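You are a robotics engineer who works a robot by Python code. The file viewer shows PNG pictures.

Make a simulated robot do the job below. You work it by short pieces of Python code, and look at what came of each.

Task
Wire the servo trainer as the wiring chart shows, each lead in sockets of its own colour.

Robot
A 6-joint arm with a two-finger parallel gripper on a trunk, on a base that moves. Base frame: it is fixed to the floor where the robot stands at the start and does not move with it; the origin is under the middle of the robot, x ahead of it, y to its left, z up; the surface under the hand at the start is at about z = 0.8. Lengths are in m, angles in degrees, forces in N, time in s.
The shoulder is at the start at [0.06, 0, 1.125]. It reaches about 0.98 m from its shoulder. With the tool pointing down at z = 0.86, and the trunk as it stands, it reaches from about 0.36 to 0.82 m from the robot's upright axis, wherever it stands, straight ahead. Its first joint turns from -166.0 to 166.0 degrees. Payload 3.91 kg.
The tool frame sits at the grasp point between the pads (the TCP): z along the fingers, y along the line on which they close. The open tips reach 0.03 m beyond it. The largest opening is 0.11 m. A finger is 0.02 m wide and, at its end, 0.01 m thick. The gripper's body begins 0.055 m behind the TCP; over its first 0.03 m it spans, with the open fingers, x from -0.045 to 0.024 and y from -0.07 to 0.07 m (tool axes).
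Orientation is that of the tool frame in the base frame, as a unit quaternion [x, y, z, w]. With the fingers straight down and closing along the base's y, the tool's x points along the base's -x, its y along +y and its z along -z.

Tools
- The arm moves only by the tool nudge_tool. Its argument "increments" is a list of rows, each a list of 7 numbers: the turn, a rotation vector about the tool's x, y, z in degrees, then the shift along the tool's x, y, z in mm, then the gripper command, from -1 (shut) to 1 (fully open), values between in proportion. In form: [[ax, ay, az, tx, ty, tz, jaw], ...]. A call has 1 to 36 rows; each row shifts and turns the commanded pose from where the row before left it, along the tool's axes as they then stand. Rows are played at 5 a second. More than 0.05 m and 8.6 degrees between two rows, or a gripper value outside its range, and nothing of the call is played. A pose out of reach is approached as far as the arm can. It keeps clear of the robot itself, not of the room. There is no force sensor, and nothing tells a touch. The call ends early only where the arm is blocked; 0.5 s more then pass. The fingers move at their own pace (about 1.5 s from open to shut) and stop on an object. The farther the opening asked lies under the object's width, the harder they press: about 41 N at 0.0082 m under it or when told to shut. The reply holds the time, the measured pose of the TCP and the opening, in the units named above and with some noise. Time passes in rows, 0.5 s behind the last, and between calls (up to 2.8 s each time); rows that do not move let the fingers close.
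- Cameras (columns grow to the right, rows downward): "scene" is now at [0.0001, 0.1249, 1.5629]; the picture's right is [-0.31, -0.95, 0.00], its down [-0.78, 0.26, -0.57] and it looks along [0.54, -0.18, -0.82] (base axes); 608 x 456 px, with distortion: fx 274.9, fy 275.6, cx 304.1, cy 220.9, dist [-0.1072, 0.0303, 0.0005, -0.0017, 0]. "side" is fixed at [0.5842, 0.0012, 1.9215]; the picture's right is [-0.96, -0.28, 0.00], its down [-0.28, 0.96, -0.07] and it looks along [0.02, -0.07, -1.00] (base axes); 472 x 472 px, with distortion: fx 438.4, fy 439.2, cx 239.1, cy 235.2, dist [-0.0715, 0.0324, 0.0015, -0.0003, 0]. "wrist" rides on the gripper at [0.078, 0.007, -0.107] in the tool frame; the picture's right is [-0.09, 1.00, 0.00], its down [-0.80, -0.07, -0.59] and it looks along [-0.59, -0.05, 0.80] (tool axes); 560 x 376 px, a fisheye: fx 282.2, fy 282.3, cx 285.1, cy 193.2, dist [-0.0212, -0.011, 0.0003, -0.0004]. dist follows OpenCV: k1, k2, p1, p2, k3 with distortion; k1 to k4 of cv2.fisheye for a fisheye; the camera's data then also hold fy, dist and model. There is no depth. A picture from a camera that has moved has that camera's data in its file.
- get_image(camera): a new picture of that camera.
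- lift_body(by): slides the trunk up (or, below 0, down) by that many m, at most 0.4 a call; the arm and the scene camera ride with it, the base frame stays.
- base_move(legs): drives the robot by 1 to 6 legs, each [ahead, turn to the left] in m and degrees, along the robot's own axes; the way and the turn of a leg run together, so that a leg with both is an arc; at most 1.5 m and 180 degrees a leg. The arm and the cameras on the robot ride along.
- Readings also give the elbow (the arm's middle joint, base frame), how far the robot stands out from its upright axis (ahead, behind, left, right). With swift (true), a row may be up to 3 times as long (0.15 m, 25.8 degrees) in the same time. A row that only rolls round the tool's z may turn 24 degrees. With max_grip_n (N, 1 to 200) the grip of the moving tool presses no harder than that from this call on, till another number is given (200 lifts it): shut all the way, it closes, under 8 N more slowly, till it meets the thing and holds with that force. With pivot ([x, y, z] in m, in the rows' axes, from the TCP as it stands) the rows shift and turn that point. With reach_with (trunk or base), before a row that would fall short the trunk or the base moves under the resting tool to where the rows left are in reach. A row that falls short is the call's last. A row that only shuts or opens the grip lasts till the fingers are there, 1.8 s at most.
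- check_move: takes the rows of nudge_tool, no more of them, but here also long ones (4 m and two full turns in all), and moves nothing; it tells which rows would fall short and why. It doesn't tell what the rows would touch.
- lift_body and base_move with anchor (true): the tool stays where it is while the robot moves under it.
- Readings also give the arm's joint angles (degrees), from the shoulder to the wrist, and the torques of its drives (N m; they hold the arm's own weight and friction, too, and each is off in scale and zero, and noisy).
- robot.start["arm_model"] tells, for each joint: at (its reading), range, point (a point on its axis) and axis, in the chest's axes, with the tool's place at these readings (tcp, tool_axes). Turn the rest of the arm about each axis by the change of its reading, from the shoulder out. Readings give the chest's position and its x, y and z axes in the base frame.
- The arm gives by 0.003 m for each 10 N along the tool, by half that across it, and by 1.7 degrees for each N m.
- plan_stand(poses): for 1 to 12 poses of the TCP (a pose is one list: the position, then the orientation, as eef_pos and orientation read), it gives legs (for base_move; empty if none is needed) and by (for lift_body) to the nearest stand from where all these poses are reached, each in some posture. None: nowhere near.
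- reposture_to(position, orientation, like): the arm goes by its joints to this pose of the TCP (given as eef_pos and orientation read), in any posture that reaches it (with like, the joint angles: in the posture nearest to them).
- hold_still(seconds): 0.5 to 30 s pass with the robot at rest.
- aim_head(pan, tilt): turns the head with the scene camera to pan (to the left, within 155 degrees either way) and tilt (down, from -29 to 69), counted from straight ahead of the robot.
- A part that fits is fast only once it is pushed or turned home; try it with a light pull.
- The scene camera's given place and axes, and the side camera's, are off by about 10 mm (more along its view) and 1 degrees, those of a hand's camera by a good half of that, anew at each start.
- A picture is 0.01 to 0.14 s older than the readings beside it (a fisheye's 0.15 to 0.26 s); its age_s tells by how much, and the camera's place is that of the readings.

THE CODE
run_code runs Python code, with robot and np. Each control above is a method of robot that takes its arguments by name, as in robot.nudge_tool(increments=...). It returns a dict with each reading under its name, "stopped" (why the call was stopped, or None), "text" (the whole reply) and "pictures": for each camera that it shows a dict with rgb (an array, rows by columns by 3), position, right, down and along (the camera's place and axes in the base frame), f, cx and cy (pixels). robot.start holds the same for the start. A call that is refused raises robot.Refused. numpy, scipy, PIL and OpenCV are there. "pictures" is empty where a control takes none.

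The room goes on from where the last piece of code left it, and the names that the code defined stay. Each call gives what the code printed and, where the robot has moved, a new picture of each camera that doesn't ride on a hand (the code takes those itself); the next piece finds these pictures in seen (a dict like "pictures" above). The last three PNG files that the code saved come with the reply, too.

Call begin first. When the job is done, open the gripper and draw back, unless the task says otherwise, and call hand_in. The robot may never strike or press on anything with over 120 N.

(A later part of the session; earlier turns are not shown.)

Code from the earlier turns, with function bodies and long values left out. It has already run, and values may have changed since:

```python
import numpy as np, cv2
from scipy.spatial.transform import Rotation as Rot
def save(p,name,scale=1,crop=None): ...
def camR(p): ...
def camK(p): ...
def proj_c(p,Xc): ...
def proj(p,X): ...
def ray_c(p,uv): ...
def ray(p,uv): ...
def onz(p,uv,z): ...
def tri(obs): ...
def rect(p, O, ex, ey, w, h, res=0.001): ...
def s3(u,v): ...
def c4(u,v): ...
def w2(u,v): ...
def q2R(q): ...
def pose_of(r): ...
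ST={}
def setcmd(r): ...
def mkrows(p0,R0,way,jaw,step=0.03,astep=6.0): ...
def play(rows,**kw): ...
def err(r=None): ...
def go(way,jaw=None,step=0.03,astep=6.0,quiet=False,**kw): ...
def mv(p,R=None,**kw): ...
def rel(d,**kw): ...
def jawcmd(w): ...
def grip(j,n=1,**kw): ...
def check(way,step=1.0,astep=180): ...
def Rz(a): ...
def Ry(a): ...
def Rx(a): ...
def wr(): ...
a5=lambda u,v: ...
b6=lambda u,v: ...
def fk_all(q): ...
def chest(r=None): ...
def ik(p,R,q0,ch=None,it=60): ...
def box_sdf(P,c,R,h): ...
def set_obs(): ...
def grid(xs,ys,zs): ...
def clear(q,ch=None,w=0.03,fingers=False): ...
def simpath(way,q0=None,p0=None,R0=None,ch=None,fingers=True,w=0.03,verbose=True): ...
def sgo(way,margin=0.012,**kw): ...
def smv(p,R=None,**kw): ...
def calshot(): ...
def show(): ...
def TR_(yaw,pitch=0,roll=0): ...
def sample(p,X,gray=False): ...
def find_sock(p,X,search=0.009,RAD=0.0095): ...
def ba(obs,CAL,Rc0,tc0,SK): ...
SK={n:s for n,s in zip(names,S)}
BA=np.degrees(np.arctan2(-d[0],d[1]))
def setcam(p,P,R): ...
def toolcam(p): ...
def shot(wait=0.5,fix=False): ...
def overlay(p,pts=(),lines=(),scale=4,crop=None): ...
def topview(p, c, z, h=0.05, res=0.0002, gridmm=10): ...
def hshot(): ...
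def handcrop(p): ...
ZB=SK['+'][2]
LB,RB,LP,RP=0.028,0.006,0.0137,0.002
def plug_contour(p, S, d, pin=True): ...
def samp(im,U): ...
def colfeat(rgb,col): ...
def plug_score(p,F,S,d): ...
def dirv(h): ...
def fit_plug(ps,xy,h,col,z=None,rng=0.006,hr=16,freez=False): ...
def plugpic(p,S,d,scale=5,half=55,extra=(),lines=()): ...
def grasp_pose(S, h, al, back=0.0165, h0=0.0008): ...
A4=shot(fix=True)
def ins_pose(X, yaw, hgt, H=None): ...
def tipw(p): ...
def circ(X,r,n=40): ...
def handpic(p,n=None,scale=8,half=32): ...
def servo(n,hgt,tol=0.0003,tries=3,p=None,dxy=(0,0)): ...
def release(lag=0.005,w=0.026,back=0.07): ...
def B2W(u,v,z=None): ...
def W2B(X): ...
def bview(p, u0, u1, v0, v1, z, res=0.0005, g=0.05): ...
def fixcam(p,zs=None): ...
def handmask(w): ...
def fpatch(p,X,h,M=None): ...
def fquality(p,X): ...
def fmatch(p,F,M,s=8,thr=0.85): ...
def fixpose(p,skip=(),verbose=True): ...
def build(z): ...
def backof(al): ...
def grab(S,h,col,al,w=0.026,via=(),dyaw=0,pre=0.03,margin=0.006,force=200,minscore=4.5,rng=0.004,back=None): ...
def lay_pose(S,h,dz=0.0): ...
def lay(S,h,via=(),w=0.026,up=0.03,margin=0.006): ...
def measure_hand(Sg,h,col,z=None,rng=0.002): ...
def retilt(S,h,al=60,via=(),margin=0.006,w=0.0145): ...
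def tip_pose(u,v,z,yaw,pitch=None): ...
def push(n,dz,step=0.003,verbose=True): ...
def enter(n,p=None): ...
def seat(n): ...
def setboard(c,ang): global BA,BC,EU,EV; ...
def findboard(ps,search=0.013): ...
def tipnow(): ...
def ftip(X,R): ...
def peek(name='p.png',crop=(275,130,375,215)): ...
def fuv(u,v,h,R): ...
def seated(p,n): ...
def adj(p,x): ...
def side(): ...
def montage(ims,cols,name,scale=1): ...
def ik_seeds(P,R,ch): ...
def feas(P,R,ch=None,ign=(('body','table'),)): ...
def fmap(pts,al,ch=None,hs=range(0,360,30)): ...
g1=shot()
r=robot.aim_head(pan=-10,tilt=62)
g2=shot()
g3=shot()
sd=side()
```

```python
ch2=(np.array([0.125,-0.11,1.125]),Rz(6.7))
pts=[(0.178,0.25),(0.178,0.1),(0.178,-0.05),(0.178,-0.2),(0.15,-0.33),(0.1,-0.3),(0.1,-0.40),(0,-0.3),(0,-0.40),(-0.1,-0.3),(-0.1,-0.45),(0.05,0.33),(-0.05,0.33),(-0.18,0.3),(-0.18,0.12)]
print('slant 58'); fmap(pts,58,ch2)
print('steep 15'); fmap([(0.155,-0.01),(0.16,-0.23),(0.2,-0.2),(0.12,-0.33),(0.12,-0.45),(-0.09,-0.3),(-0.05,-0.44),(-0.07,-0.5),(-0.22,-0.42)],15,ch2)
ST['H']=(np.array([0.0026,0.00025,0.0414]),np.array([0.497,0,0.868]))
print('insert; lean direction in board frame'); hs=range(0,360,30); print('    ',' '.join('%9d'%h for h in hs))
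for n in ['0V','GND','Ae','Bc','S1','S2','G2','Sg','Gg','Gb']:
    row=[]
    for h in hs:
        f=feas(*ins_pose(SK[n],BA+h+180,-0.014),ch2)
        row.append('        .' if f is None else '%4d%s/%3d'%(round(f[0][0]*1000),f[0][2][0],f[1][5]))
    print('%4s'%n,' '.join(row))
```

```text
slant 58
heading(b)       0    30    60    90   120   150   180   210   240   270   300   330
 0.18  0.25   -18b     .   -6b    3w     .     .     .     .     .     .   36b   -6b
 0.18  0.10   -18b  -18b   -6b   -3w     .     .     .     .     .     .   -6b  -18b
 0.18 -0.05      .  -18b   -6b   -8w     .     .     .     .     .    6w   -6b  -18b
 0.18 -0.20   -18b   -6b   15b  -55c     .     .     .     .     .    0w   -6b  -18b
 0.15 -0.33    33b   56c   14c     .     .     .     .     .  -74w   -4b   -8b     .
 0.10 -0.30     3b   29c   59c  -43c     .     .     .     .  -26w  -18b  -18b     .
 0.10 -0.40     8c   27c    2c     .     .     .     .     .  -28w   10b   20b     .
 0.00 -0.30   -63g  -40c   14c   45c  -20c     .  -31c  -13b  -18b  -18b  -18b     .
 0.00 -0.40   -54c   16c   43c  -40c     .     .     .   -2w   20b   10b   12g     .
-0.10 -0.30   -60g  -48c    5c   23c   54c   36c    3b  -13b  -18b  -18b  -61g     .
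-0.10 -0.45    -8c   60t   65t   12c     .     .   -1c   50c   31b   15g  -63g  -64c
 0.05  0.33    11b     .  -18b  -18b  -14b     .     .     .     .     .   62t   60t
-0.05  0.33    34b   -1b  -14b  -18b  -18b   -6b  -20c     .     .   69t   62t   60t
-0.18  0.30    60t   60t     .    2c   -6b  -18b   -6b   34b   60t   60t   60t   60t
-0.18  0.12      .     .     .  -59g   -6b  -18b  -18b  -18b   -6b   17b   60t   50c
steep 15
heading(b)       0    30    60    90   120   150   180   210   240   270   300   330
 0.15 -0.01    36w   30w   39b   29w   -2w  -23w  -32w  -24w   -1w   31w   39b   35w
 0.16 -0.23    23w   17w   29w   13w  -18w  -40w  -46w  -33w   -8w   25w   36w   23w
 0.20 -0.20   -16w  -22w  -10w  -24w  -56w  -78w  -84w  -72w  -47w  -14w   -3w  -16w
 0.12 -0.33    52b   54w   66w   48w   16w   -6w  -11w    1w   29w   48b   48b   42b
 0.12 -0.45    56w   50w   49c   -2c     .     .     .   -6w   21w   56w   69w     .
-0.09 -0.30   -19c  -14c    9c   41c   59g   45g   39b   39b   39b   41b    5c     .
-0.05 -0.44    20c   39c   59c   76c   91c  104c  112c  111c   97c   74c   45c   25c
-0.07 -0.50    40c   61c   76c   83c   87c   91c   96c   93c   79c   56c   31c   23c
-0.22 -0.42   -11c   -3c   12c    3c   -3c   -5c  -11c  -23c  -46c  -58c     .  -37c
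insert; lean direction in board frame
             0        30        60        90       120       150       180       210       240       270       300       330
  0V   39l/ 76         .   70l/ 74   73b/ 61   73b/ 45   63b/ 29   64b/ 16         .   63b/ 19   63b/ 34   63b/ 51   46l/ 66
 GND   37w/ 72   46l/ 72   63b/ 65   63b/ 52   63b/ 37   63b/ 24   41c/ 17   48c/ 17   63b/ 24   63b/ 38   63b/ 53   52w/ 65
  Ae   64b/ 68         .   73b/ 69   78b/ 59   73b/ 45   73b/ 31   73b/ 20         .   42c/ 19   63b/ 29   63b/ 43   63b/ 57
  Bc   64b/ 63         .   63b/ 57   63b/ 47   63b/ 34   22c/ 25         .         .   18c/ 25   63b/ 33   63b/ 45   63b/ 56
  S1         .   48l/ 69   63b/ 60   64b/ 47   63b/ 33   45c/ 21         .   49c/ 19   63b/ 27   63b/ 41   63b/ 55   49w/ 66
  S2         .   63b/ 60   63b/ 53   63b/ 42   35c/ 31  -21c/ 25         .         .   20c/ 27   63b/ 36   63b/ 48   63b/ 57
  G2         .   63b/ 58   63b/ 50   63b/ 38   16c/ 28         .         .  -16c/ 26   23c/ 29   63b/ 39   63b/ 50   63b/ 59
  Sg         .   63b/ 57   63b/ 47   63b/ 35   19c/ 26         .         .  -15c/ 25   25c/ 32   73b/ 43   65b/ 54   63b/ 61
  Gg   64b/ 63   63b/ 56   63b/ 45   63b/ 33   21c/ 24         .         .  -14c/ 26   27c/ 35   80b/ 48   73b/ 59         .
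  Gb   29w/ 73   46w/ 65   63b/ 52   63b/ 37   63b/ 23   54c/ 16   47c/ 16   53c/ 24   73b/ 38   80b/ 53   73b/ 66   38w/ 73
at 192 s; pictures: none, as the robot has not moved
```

```python
print('rear table legs',onz(g3,[w2(1010,478),w2(1010,293)],0).round(2).tolist(),onz(g2,[w2(1015,218)],0).round(2).tolist())
smv([0.33,0.30,1.22],TR_(50,0))
r=robot.base_move(legs=[[0,-70],[0.1,0],[0,76.8]]); print(r['text'])
```

```text
rear table legs [[-0.79, -0.1, 0.0], [-1.25, -0.76, 0.0]] [[-0.8, -0.11, 0.0]]
at [0.3284 0.3003 1.2204] err mm [-1.6  0.3  0.4] deg [0.06 0.15 0.05] open 0.02 q [-48.0, 0.8, 0.0, 110.5, 0.2, 68.7, -2.0]
time_s: 201.2
eef_pos: [0.3289, 0.2417, 1.2195]
orientation: [-0.472, 0.881, -0.001, 0.0]
opening: 0.02
joint angles: [-48.1, 0.9, 0.0, 110.4, -0.1, 68.8, -1.9]
joint torques: [0.92, -10.82, -0.71, -8.83, 0.02, 0.22, -0.1]
elbow: [0.1181, -0.0478, 1.5244]
trunk travel left (down, up): [-0.55, 0.06]
robot x, y, heading: [0.0321, -0.0913, 5.9]
stands out: [0.387, 0.26, 0.355, 0.263]
chest position: [0.035, -0.0915, 1.1254]
chest axes: [[0.994, 0.1094, -0.0003], [-0.1094, 0.994, 0.0002], [0.0003, -0.0002, 1.0]]
head pan, tilt: [-9.9, 61.9]
at 201 s; pictures: scene, side
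```

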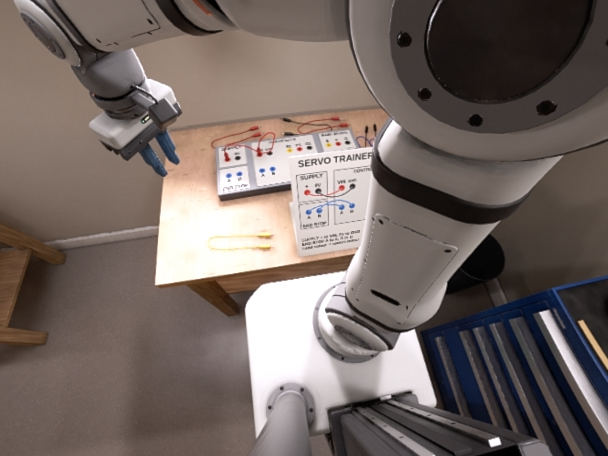

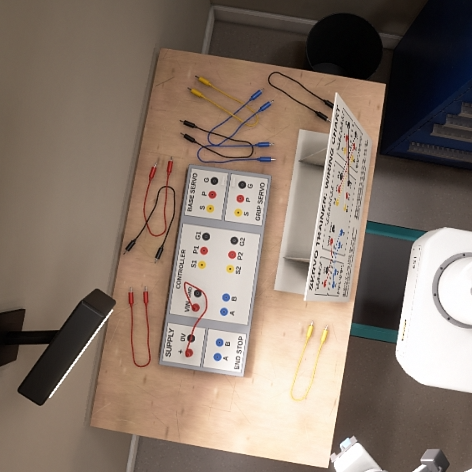

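```python
r=robot.base_move(legs=[[0.088,0.3]]); print(r['stopped'],r['robot x, y, heading'],r['chest position'],r['chest axes'],r['eef_pos'])
ST['last']=r; setcmd(r)
def sync(r,k=0.3):
    p,R=pose_of(r); ST['p']=ST['p']+k*(p-ST['p'])
    ST['R']=Rot.from_rotvec(k*Rot.from_matrix(R@ST['R'].T).as_rotvec()).as_matrix()@ST['R']
VS=[]
for i,wp in enumerate([fuv(-0.08,0.2,0.3,TR_(50,0)),fuv(-0.03,0.12,0.24,TR_(30,0)),fuv(0.03,0.05,0.2,TR_(10,0)),fuv(0.05,-0.02,0.14,TR_(10,0)),fuv(0.05,-0.1,0.12,TR_(-10,0)),fuv(0.06,-0.14,0.10,TR_(-50,0))]):
    r=sgo([wp]); sync(r,1/(i+2))
    if i>=2: VS.append(shot())
findboard(VS)
for p in VS: fixpose(p)
```

```text
None [0.1234, -0.0799, 6.1] [0.1226, -0.0814, 1.1247] [[0.994, 0.109, -0.0008], [-0.109, 0.994, -0.0001], [0.0007, 0.0002, 1.0]] [0.4174, 0.2509, 1.2195]
at [0.5385 0.2085 1.1701] err mm [-0.8  0.5  0.3] deg [-0.05  0.1   0.05] open 0.02 q [-32.2, 10.4, 0.0, 106.9, 0.1, 62.8, -11.7]
at [0.5983 0.1357 1.1111] err mm [-2.4 -0.7  1.3] deg [0.22 0.06 0.27] open 0.02 q [-20.5, 15.6, 0.0, 109.8, 0.2, 54.5, -3.7]
at [0.6694 0.0773 1.0695] err mm [-1.1  1.2 -0.3] deg [-0.11 -0.01 -0.24] open 0.02 q [-11.1, 24.2, 0.0, 104.1, -0.1, 51.8, 7.7]
at [0.7009 0.0102 1.0107] err mm [0.2 0.3 0.9] deg [-0.11 -0.01 -0.13] open 0.02 q [-3.1, 30.8, 0.0, 104.0, -0.2, 45.3, -0.5]
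at [ 0.7129 -0.0697  0.9896] err mm [ 0.2 -0.5 -0.2] deg [ 0.31 -0.37 -0.1 ] open 0.02 q [5.8, 33.0, 0.0, 103.9, 0.5, 42.7, 10.1]
at [ 0.7295 -0.1074  0.9694] err mm [ 1.  -0.1 -0.4] deg [0.2  0.16 0.35] open 0.02 q [9.7, 36.9, 0.0, 100.7, 0.4, 42.4, 46.0]
board from 51 rms 0.66 shift mm [ 5.4 -4.2 -0. ] turn -1.71
  fix 17 sockets 45 labels; dP [ 0.2   0.27 -0.5 ] dR [-0.09  0.14 -0.12] rms 0.1
  fix 17 sockets 36 labels; dP [ 0.07 -0.17 -0.21] dR [-0.12  0.05 -0.14] rms 0.09
  fix 10 sockets 27 labels; dP [ 0.55 -0.26 -0.14] dR [ 0.23 -0.31 -0.01] rms 0.08
  fix 7 sockets 19 labels; dP [-0.14 -0.34 -0.73] dR [ 0.37 -0.19  0.27] rms 0.03
at 213 s; pictures: scene, side
```

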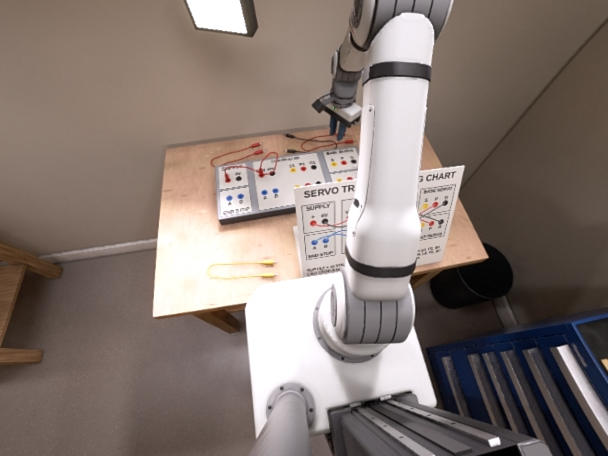

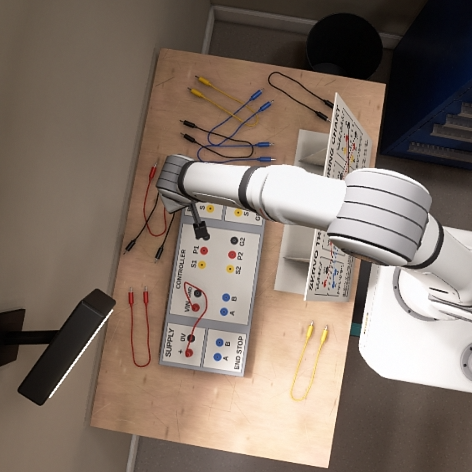

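```python
_sgo=sgo
def sgo(way,margin=0.012,**kw):
    r=_sgo(way,margin=margin,**kw)
    if margin>=0.012 and not r['stopped']:
        e=err(r)
        if np.linalg.norm(e[0])<4: sync(r,0.12)
    return r
sgo([fuv(0.165,-0.20,0.05,TR_(-80,0))],jaw=1.0)
e1=shot(fix=True)
sgo([fuv(0.10,-0.3,0.08,TR_(-30,0)),fuv(0.09,-0.36,0.04,TR_(8,0))])
e2=shot(fix=True)
save(bview(e1,0.1,0.26,-0.27,0.03,0.803,0.00025),'a.png')
save(bview(e2,-0.13,0.16,-0.50,-0.23,0.803,0.0003),'b.png')
```

```text
at [ 0.8402 -0.1552  0.9189] err mm [ 1.2 -0.9 -0.9] deg [-0.09  0.07 -0.18] open 0.11 q [13.1, 54.8, 0.0, 73.4, -0.2, 51.8, 73.5]
  fix 6 sockets 18 labels; dP [ 0.58  0.09 -0.82] dR [ 0.01 -0.11 -0.19] rms 0.06
at [ 0.7895 -0.3241  0.9097] err mm [ 1.2 -0.5 -0.1] deg [-0.01  0.11  0.02] open 0.11 q [28.5, 54.9, 0.0, 75.1, 0.0, 50.0, -30.2]
  fix 3 sockets 12 labels; dP [ 1.01 -0.13  0.18] dR [-0.12 -0.03 -0.14] rms 0.04
at 219 s; pictures: scene, side, a.png, b.png
```

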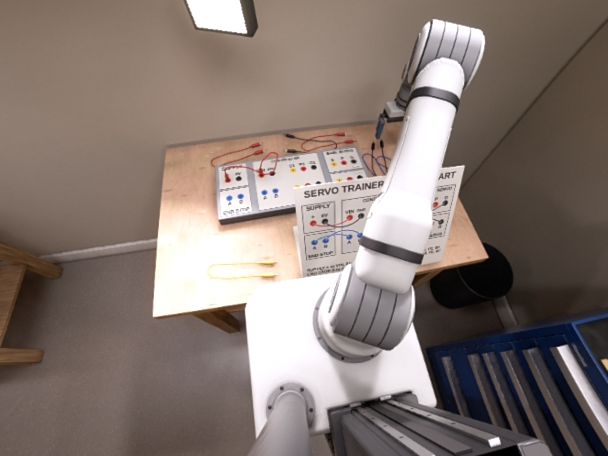

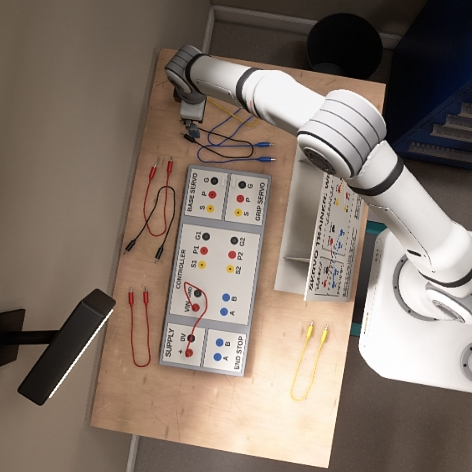

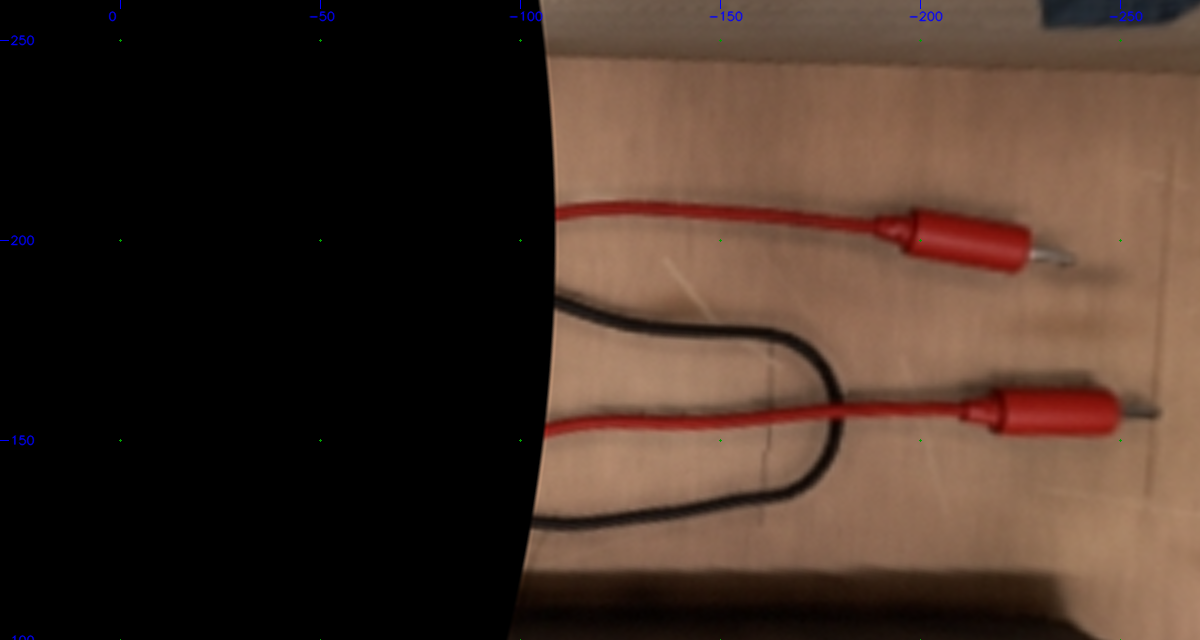

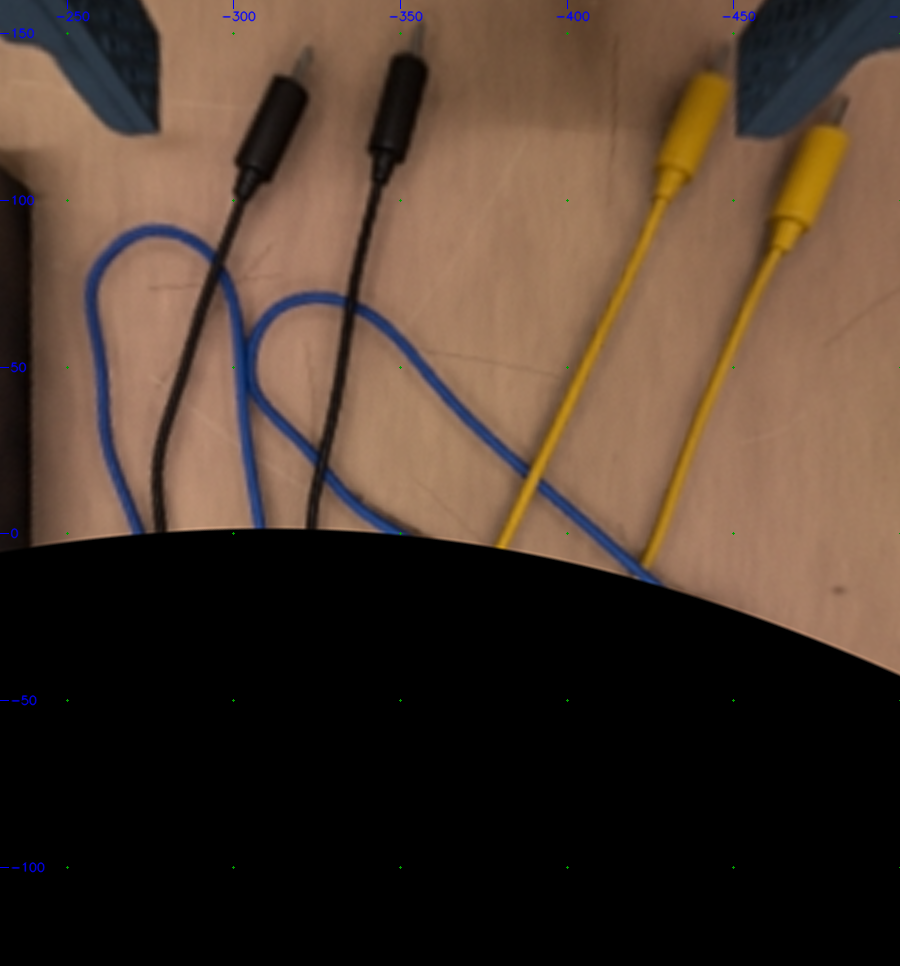

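```python
sgo([fuv(-0.015,-0.38,0.06,TR_(8,0))])
e3=shot(fix=True)
sgo([fuv(0.08,-0.25,0.1,TR_(-30,0)),fuv(0.165,-0.09,0.05,TR_(-80,0))])
e4=shot(fix=True)
save(bview(e4,0.1,0.26,-0.2,0.03,0.803,0.0003),'a.png')
save(bview(e3,-0.13,0.06,-0.54,-0.25,0.803,0.0003),'b.png')
```

```text
at [ 0.6882 -0.358   0.9304] err mm [0.9 0.7 0.6] deg [ 0.01 -0.11 -0.09] open 0.11 q [35.4, 43.9, 0.0, 94.4, 0.1, 41.5, -37.3]
  fix 7 sockets 18 labels; dP [ 1.04  1.12 -0.41] dR [-0.06 -0.16 -0.15] rms 0.05
at [ 0.8225 -0.0448  0.9206] err mm [-0.4  0.7  0.8] deg [ 0.01 -0.16  0.07] open 0.11 q [3.5, 52.1, 0.0, 79.2, 0.0, 48.5, 82.7]
  fix 8 sockets 18 labels; dP [-0.96 -0.13 -0.54] dR [ 0.18 -0.19  0.09] rms 0.07
at 225 s; pictures: scene, side, a.png, b.png
```

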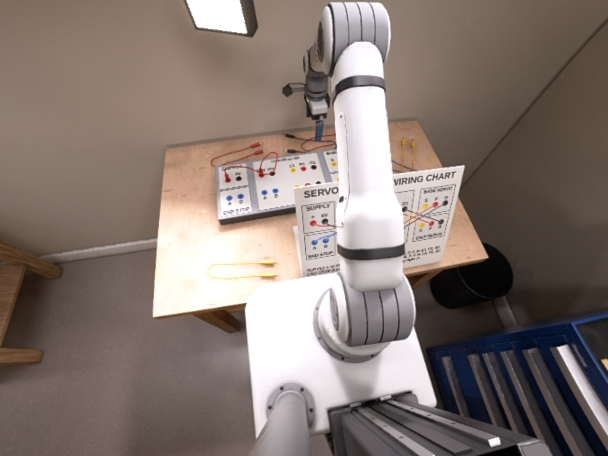

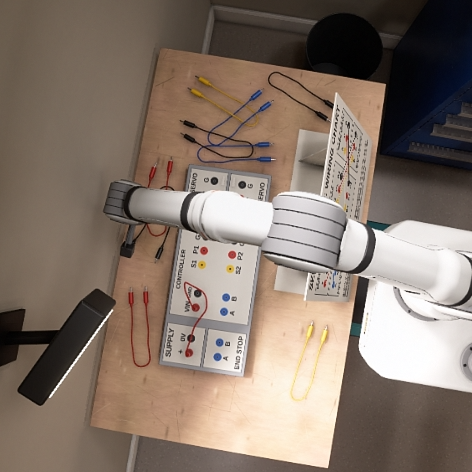

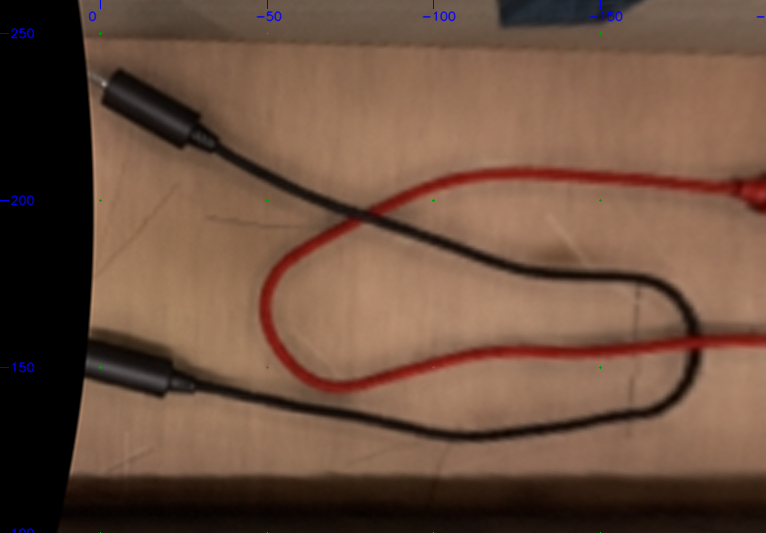

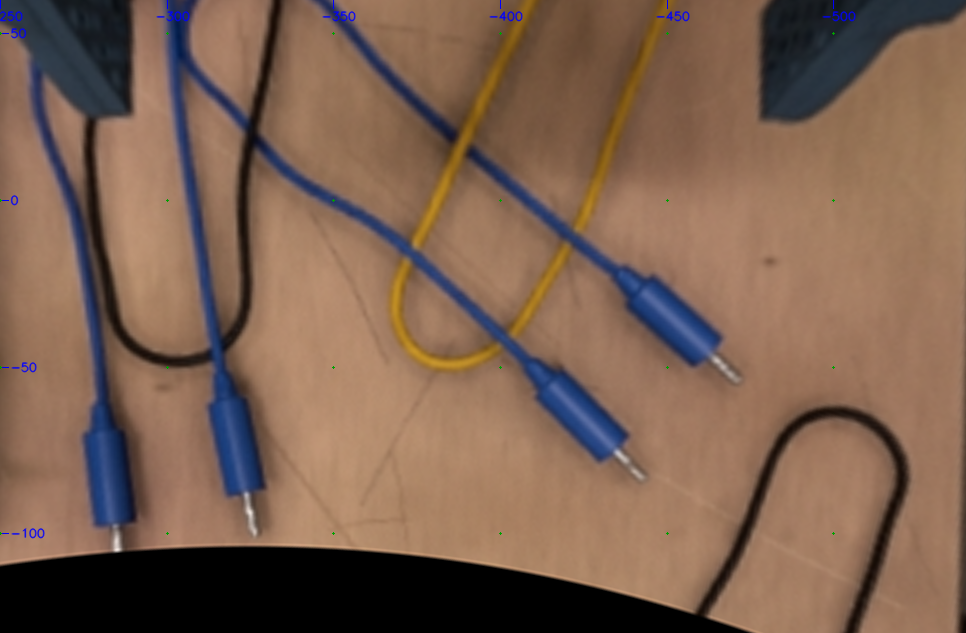

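```python
def bp(u,v,z=0.806): return B2W(u,v,z)
Sk=bp(0.155,0.005); hk=BA+82
P,R=grasp_pose(Sk,hk,15)
a=grab(Sk,hk,'k',15,w=0.028,via=[(P+[0,0,0.07],R)],rng=0.006)
montage(ST['pics'],3,'p.png')
```

```text
fix 7 sockets 15 labels; dP [ 0.04 -0.3  -0.25] dR [ 0.27 -0.23 -0.09] rms 0.11
  plug shoulder [0.7975 0.0483 0.806 ] heading 84.0 score 10.4
  plug shoulder [0.7975 0.0482 0.806 ] heading 84.0 score 7.9
opening 0.0109
  fix 4 sockets 11 labels; dP [-0.17  0.   -0.81] dR [ 0.17 -0.22 -0.09] rms 0.15
  plug shoulder [0.7975 0.0481 0.806 ] heading 83.8 score 6.0
  in tool [0.0138 0.0002 0.0307] [0.965  0.002  0.2621] corner z 0.8005 moved mm [ 0.1 -0.1  0. ]
at 230 s; pictures: scene, side, p.png
```

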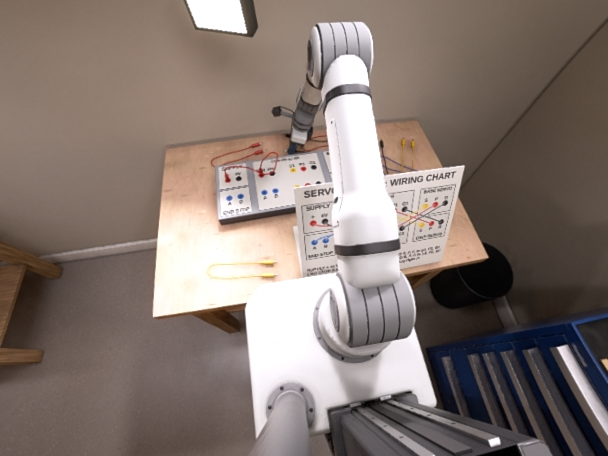

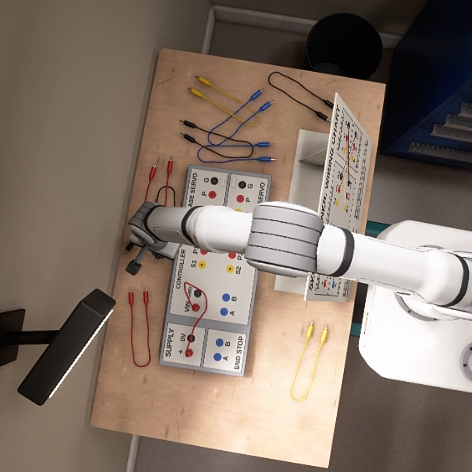

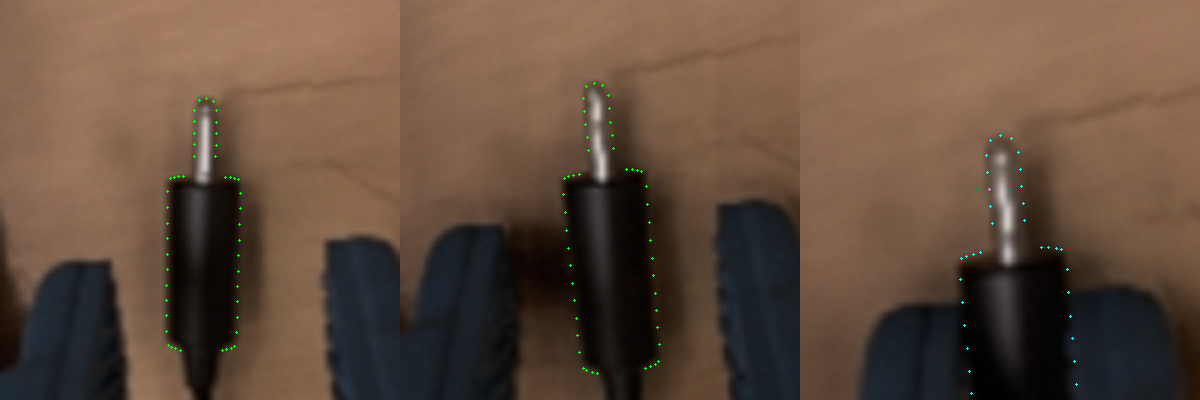

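```python
def scene(): return robot.get_image(camera='scene')['pictures']['scene']
def zoom(p,X,half=60,scale=5):
    c=proj(p,X)[0]; x0,y0=int(max(c[0]-half,0)),int(max(c[1]-half,0))
    return cv2.resize(np.ascontiguousarray(p['rgb'][y0:y0+2*half,x0:x0+2*half]),None,fx=scale,fy=scale,interpolation=cv2.INTER_CUBIC)
R=TR_(-88,5)
sgo([(ST['p']+[0,0,0.05],ST['R']),fuv(0.14,-0.12,0.14,R),fuv(0.13,-0.16,0.27,R)],step=0.015,margin=0.008)
s1=scene(); d1=side(); w1=shot()
montage([zoom(s1,bp(0.15,-0.13,0.9),60,5),zoom(d1,bp(0.15,-0.13),75,4),w1['rgb']],3,'p.png')
```

```text
at [ 0.7966 -0.1221  1.1393] err mm [-2.   0.4 -0.4] deg [-0.05 -0.16 -0.3 ] open 0.0109 q [12.2, 34.6, 0.0, 75.1, 5.3, 71.0, 80.4]
at 239 s; pictures: scene, side, p.png
```

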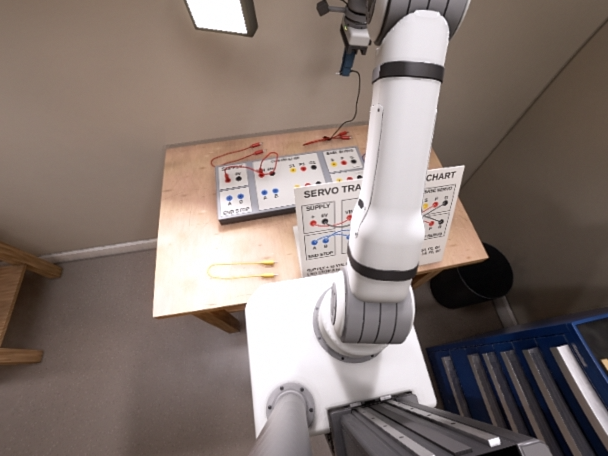

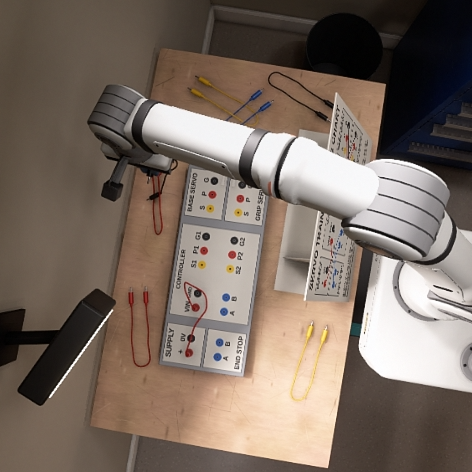

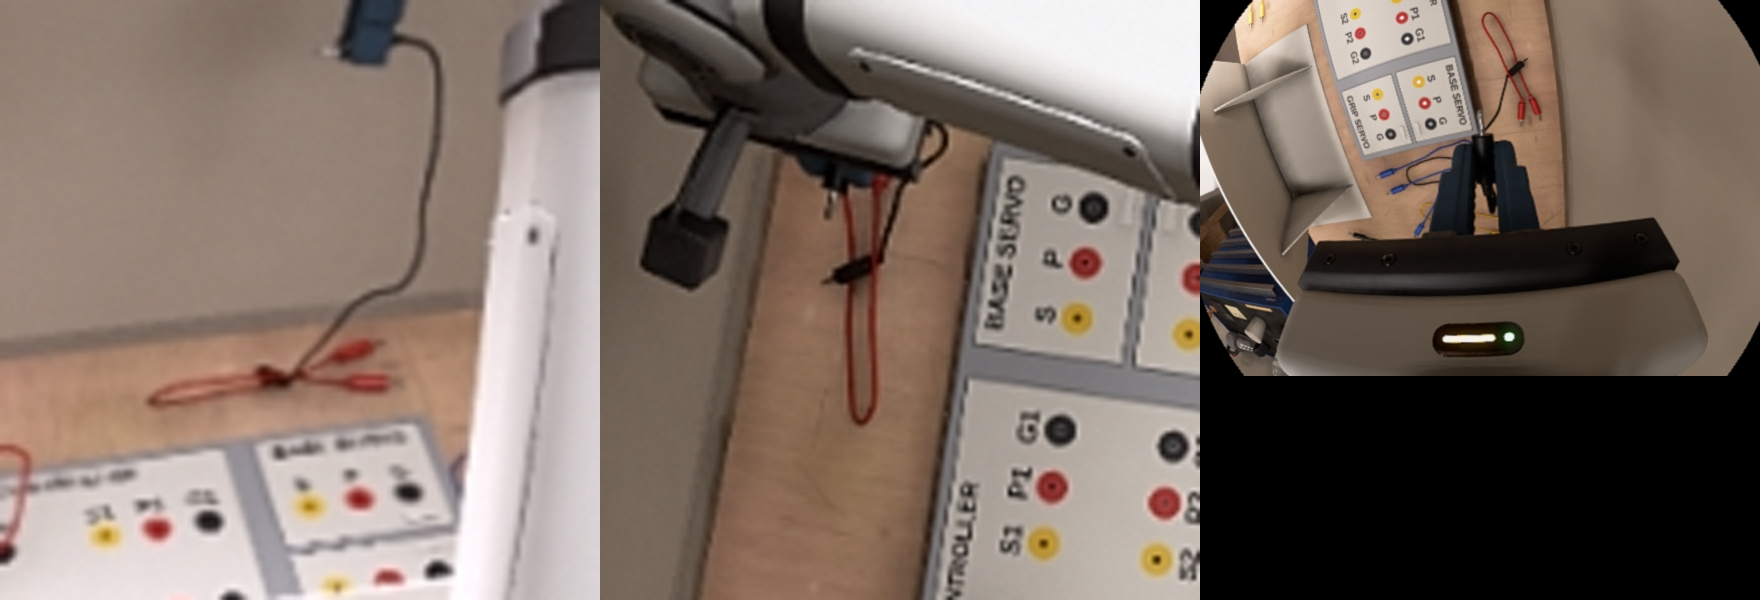

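```python
sgo([fuv(0.12,-0.16,0.39,R)],step=0.012,margin=0.008)
robot.hold_still(seconds=1.5)
s1=scene(); d1=side(); w1=shot()
montage([zoom(s1,bp(0.15,-0.13,0.9),60,5),zoom(d1,bp(0.15,-0.13),75,4),cv2.resize(w1['rgb'][0:200,190:390],None,fx=3,fy=3,interpolation=cv2.INTER_CUBIC)],3,'p.png')
```

```text
at [ 0.7885 -0.1245  1.2589] err mm [-0.2 -0.5 -0.8] deg [ 0.03 -0.07 -0.3 ] open 0.0109 q [12.5, 31.1, 0.0, 62.2, 5.0, 87.2, 81.6]
at 244 s; pictures: scene, side, p.png
```

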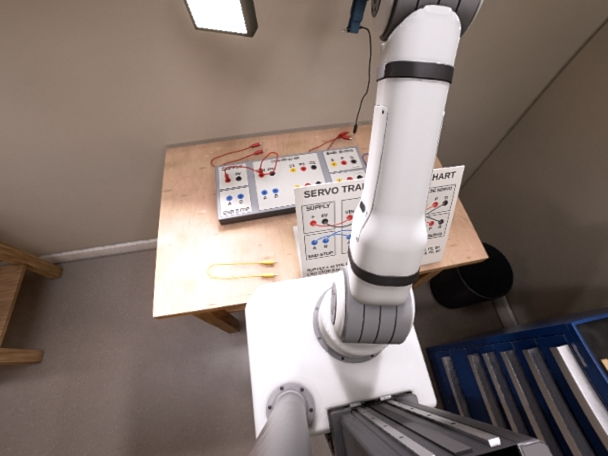

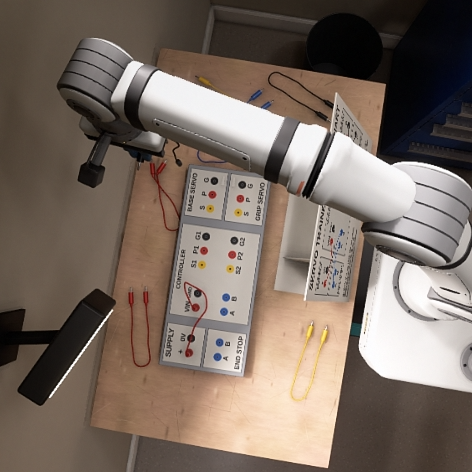

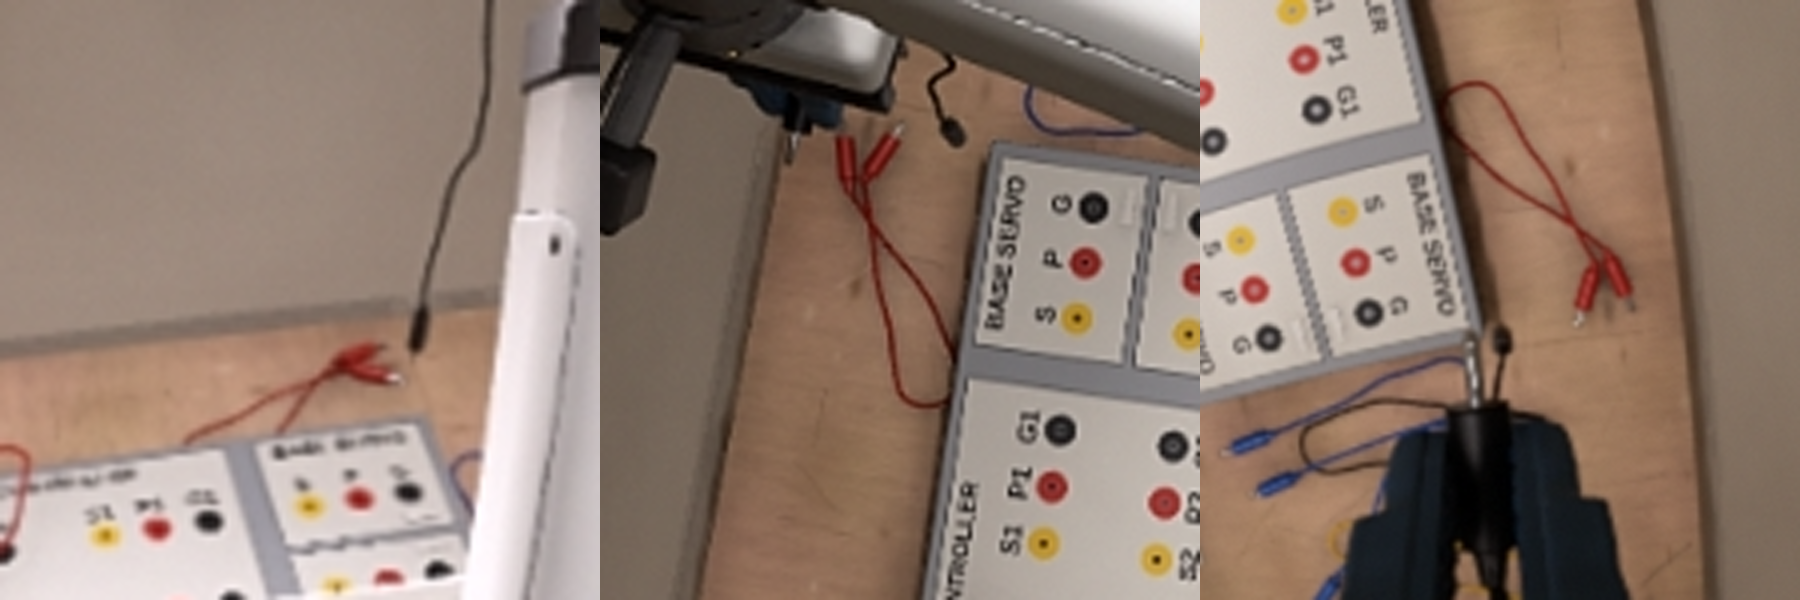

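```python
ZP=ZB+RB
Sx=bp(0.085,0.195,ZP); hx=BA+108
Pl,Rl=lay_pose(Sx,hx,0.03)
simpath([grasp_pose(Sx,hx,60)],q0=ik_seeds(Pl,Rl,chest())[0],p0=Pl,R0=Rl)
R=TR_(-80,5)
sgo([fuv(0.10,-0.14,0.42,R),fuv(0.045,-0.09,0.42,R)],step=0.012,margin=0.008)
robot.hold_still(seconds=1.5)
sgo([fuv(0.04,-0.07,0.36,R),fuv(0.035,-0.01,0.30,R),fuv(0.03,0.06,0.21,R),fuv(0.06,0.13,0.10,R),(Pl,Rl)],step=0.015,margin=0.008)
s1=scene(); d1=side(); w1=shot(fix=True)
montage([zoom(s1,bp(0.05,0.0,0.85),85,4),zoom(d1,bp(0.05,0.0),110,3)],3,'p.png')
```

```text
sim ok True maxjump 7.2 q [-4. 67.  0. 78. 59. 74. 35.] [(0.003, 'fing', 'board', 0), (0.018, 'body', 'board', 0), (0.03, 'wrist', 'wall', 0), (0.04, 'fore', 'lamp', 0)]
at [ 0.7041 -0.0668  1.2904] err mm [-0.6 -1.1  0.7] deg [ 0.14 -0.18 -0.1 ] open 0.0109 q [7.2, 17.0, 0.0, 79.2, 5.0, 84.6, 78.6]
at [0.711  0.2041 0.902 ] err mm [-0.4 -1.1  0.2] deg [-0.21 -0.2   0.03] open 0.0109 q [-16.5, 49.6, 0.0, 89.6, 22.0, 43.8, 70.1]
  fix 4 sockets 16 labels; dP [-0.76 -1.04 -0.04] dR [ 0.05 -0.17 -0.2 ] rms 0.06
at 257 s; pictures: scene, side, p.png
```

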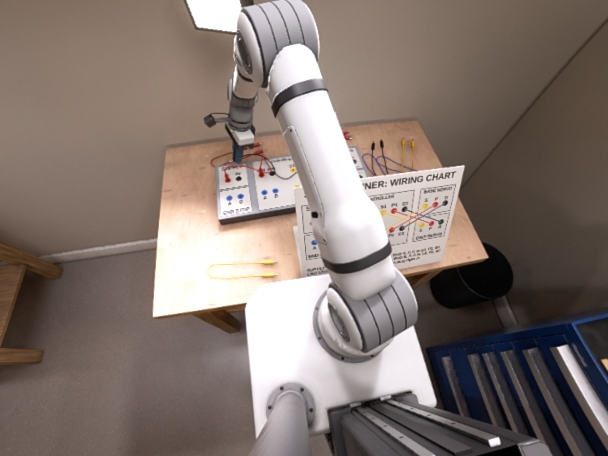

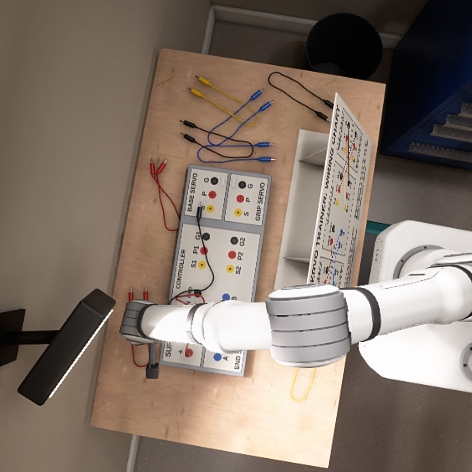

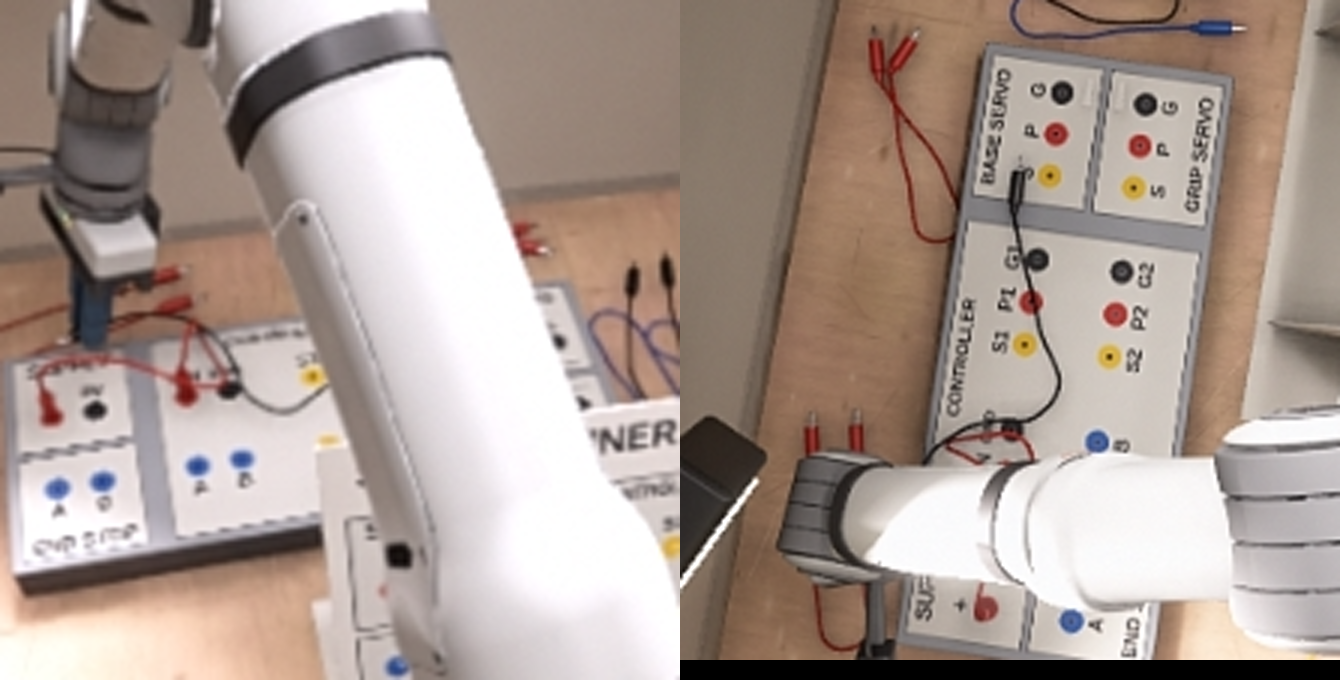

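```python
a=retilt(Sx,hx,margin=0.004)
montage([ST['pics'][0],ST['pics'][1],handpic(a,scale=4,half=55)],3,'p.png',1.3)
```

```text
opening 0.0149
  plug shoulder [0.702  0.2271 0.8458] heading 118.3 score 6.9
opening 0.0108
  fix 5 sockets 15 labels; dP [-1.   -0.19 -0.38] dR [0.07 0.11 0.09] rms 0.07
  plug shoulder [0.7014 0.2276 0.8458] heading 114.7 score 5.4
  in tool [0.0031 0.0003 0.0422] [0.4983 0.0003 0.867 ] corner z 0.8405 back 0.0171 moved mm [0.3 0.9 0. ]
at 265 s; pictures: scene, side, p.png
```

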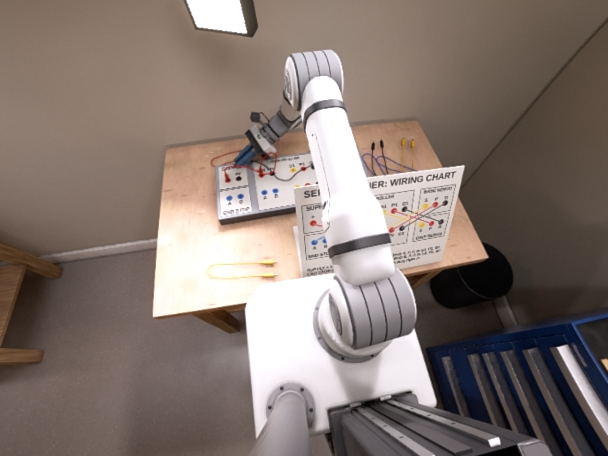

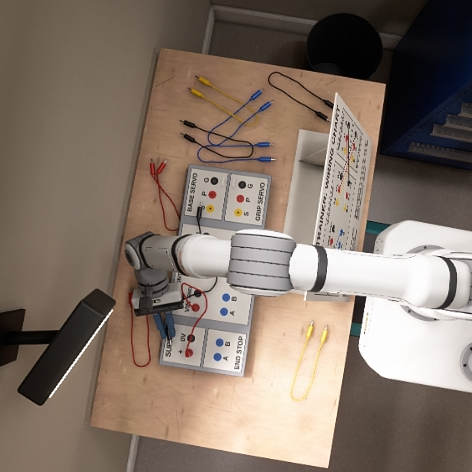

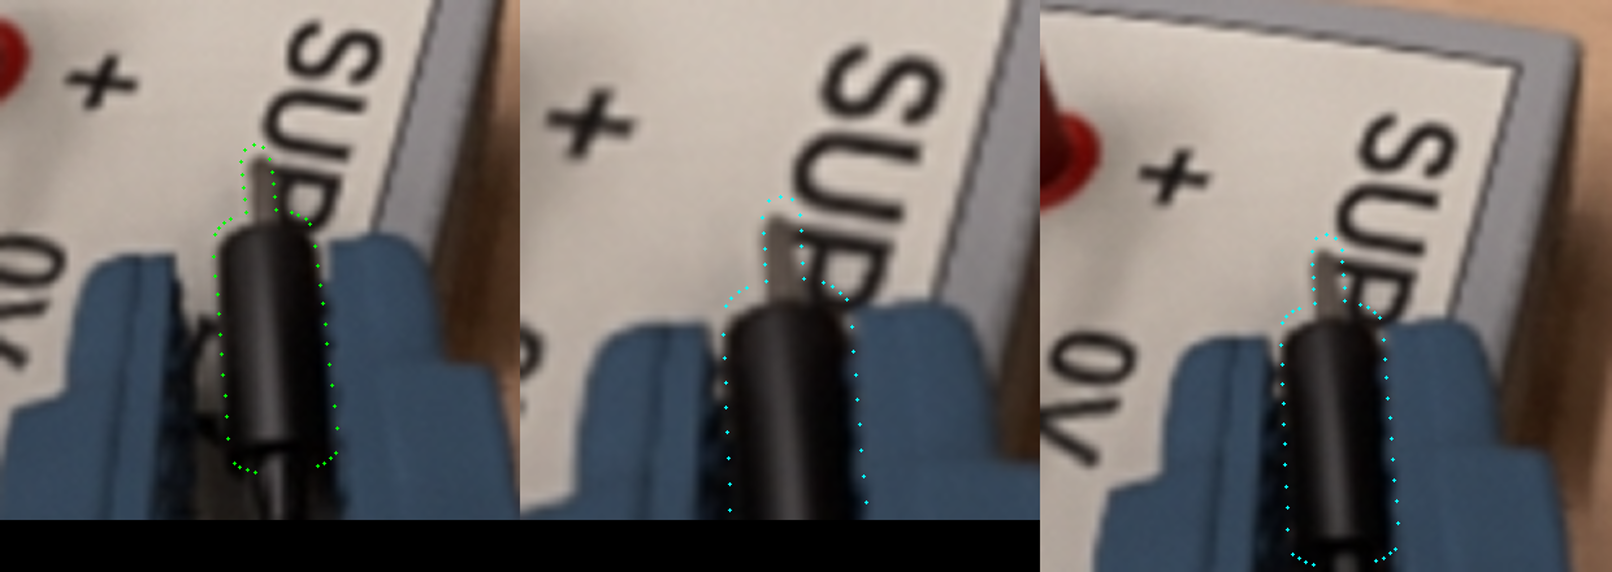

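```python
def axprof(p,S,d,col):
    F=colfeat(p['rgb'],col); G=p['rgb'].astype(np.float32).mean(2)[...,None]
    for s in np.arange(-0.004,0.0021,0.0005):
        U,N,k=plug_contour(p,S+s*d,d,True)
        g=(samp(F,U-0.9*N)-samp(F,U+0.9*N))[:,0]; g2=(samp(G,U-0.7*N)-samp(G,U+0.7*N))[:,0]
        print(round(s*1000,1),[round(float(g[k==i].mean()),1) for i in(0,1,2)],[round(float(g2[k==i].mean()),1) for i in(1,2,4)])
St,dt=ST['H']; axprof(a,a['P']+a['R']@St,a['R']@dt,'k')
print('red reference'); axprof(A4,A4['P']+A4['R']@np.array([0.0026,0.00025,0.0414]),A4['R']@np.array([0.497,0,0.868]),'r')
g=lambda im:(255*(im/255.)**0.5).astype(np.uint8)
montage([g(handpic(a,scale=7,half=55)),g(cv2.resize(A4['rgb'][95:205,229:339],None,fx=7,fy=7,interpolation=cv2.INTER_CUBIC))],2,'p.png')
```

```text
-4.0 [23.7, 24.7, -2.7] [-13.5, 2.2, -19.0]
-3.5 [24.5, 32.5, -3.5] [-20.4, 2.6, -38.9]
-3.0 [26.3, 33.3, -2.9] [-25.7, 2.1, -55.3]
-2.5 [27.6, 26.6, -2.5] [-27.4, 1.0, -64.1]
-2.0 [29.4, 21.0, -2.5] [-24.5, -0.4, -50.5]
-1.5 [29.6, 22.8, -1.5] [-21.9, -2.0, -30.8]
-1.0 [29.7, 25.4, 0.0] [-21.7, -2.4, -9.8]
-0.5 [30.3, 28.1, 1.4] [-23.9, -2.1, 6.2]
0.0 [30.6, 23.4, 1.6] [-23.1, -1.8, 17.7]
0.5 [31.2, 15.5, 1.3] [-17.2, -1.3, 23.6]
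1.0 [30.6, 5.6, 1.3] [-8.6, -1.0, 23.4]
1.5 [30.1, 0.2, 1.2] [-3.1, -0.3, 22.2]
2.0 [30.2, -2.7, 1.2] [0.6, 0.3, 21.4]
red reference
-4.0 [51.8, -1.5, 5.6] [-1.9, -3.9, -1.5]
-3.5 [52.7, 0.6, 6.2] [-2.0, -4.8, -3.4]
-3.0 [53.1, 3.7, 5.5] [-2.2, -4.4, -6.5]
-2.5 [53.4, 9.4, 3.5] [-3.4, -1.2, -13.6]
-2.0 [54.7, 19.9, 2.7] [-8.3, 2.3, -22.6]
-1.5 [56.3, 32.7, 5.1] [-17.3, 2.9, -37.6]
-1.0 [57.7, 41.6, 8.3] [-26.9, 2.8, -47.4]
-0.5 [58.3, 43.0, 9.5] [-33.2, 3.4, -50.9]
0.0 [58.4, 35.1, 11.0] [-29.1, 1.9, -44.7]
0.5 [59.0, 25.1, 13.3] [-18.5, -2.3, -32.8]
1.0 [60.2, 15.7, 13.5] [-7.9, -4.5, -16.8]
1.5 [61.1, 8.4, 10.6] [-0.8, -3.1, -4.1]
2.0 [61.0, 4.5, 8.5] [0.4, -1.6, 2.7]
at 265 s; pictures: p.png
```

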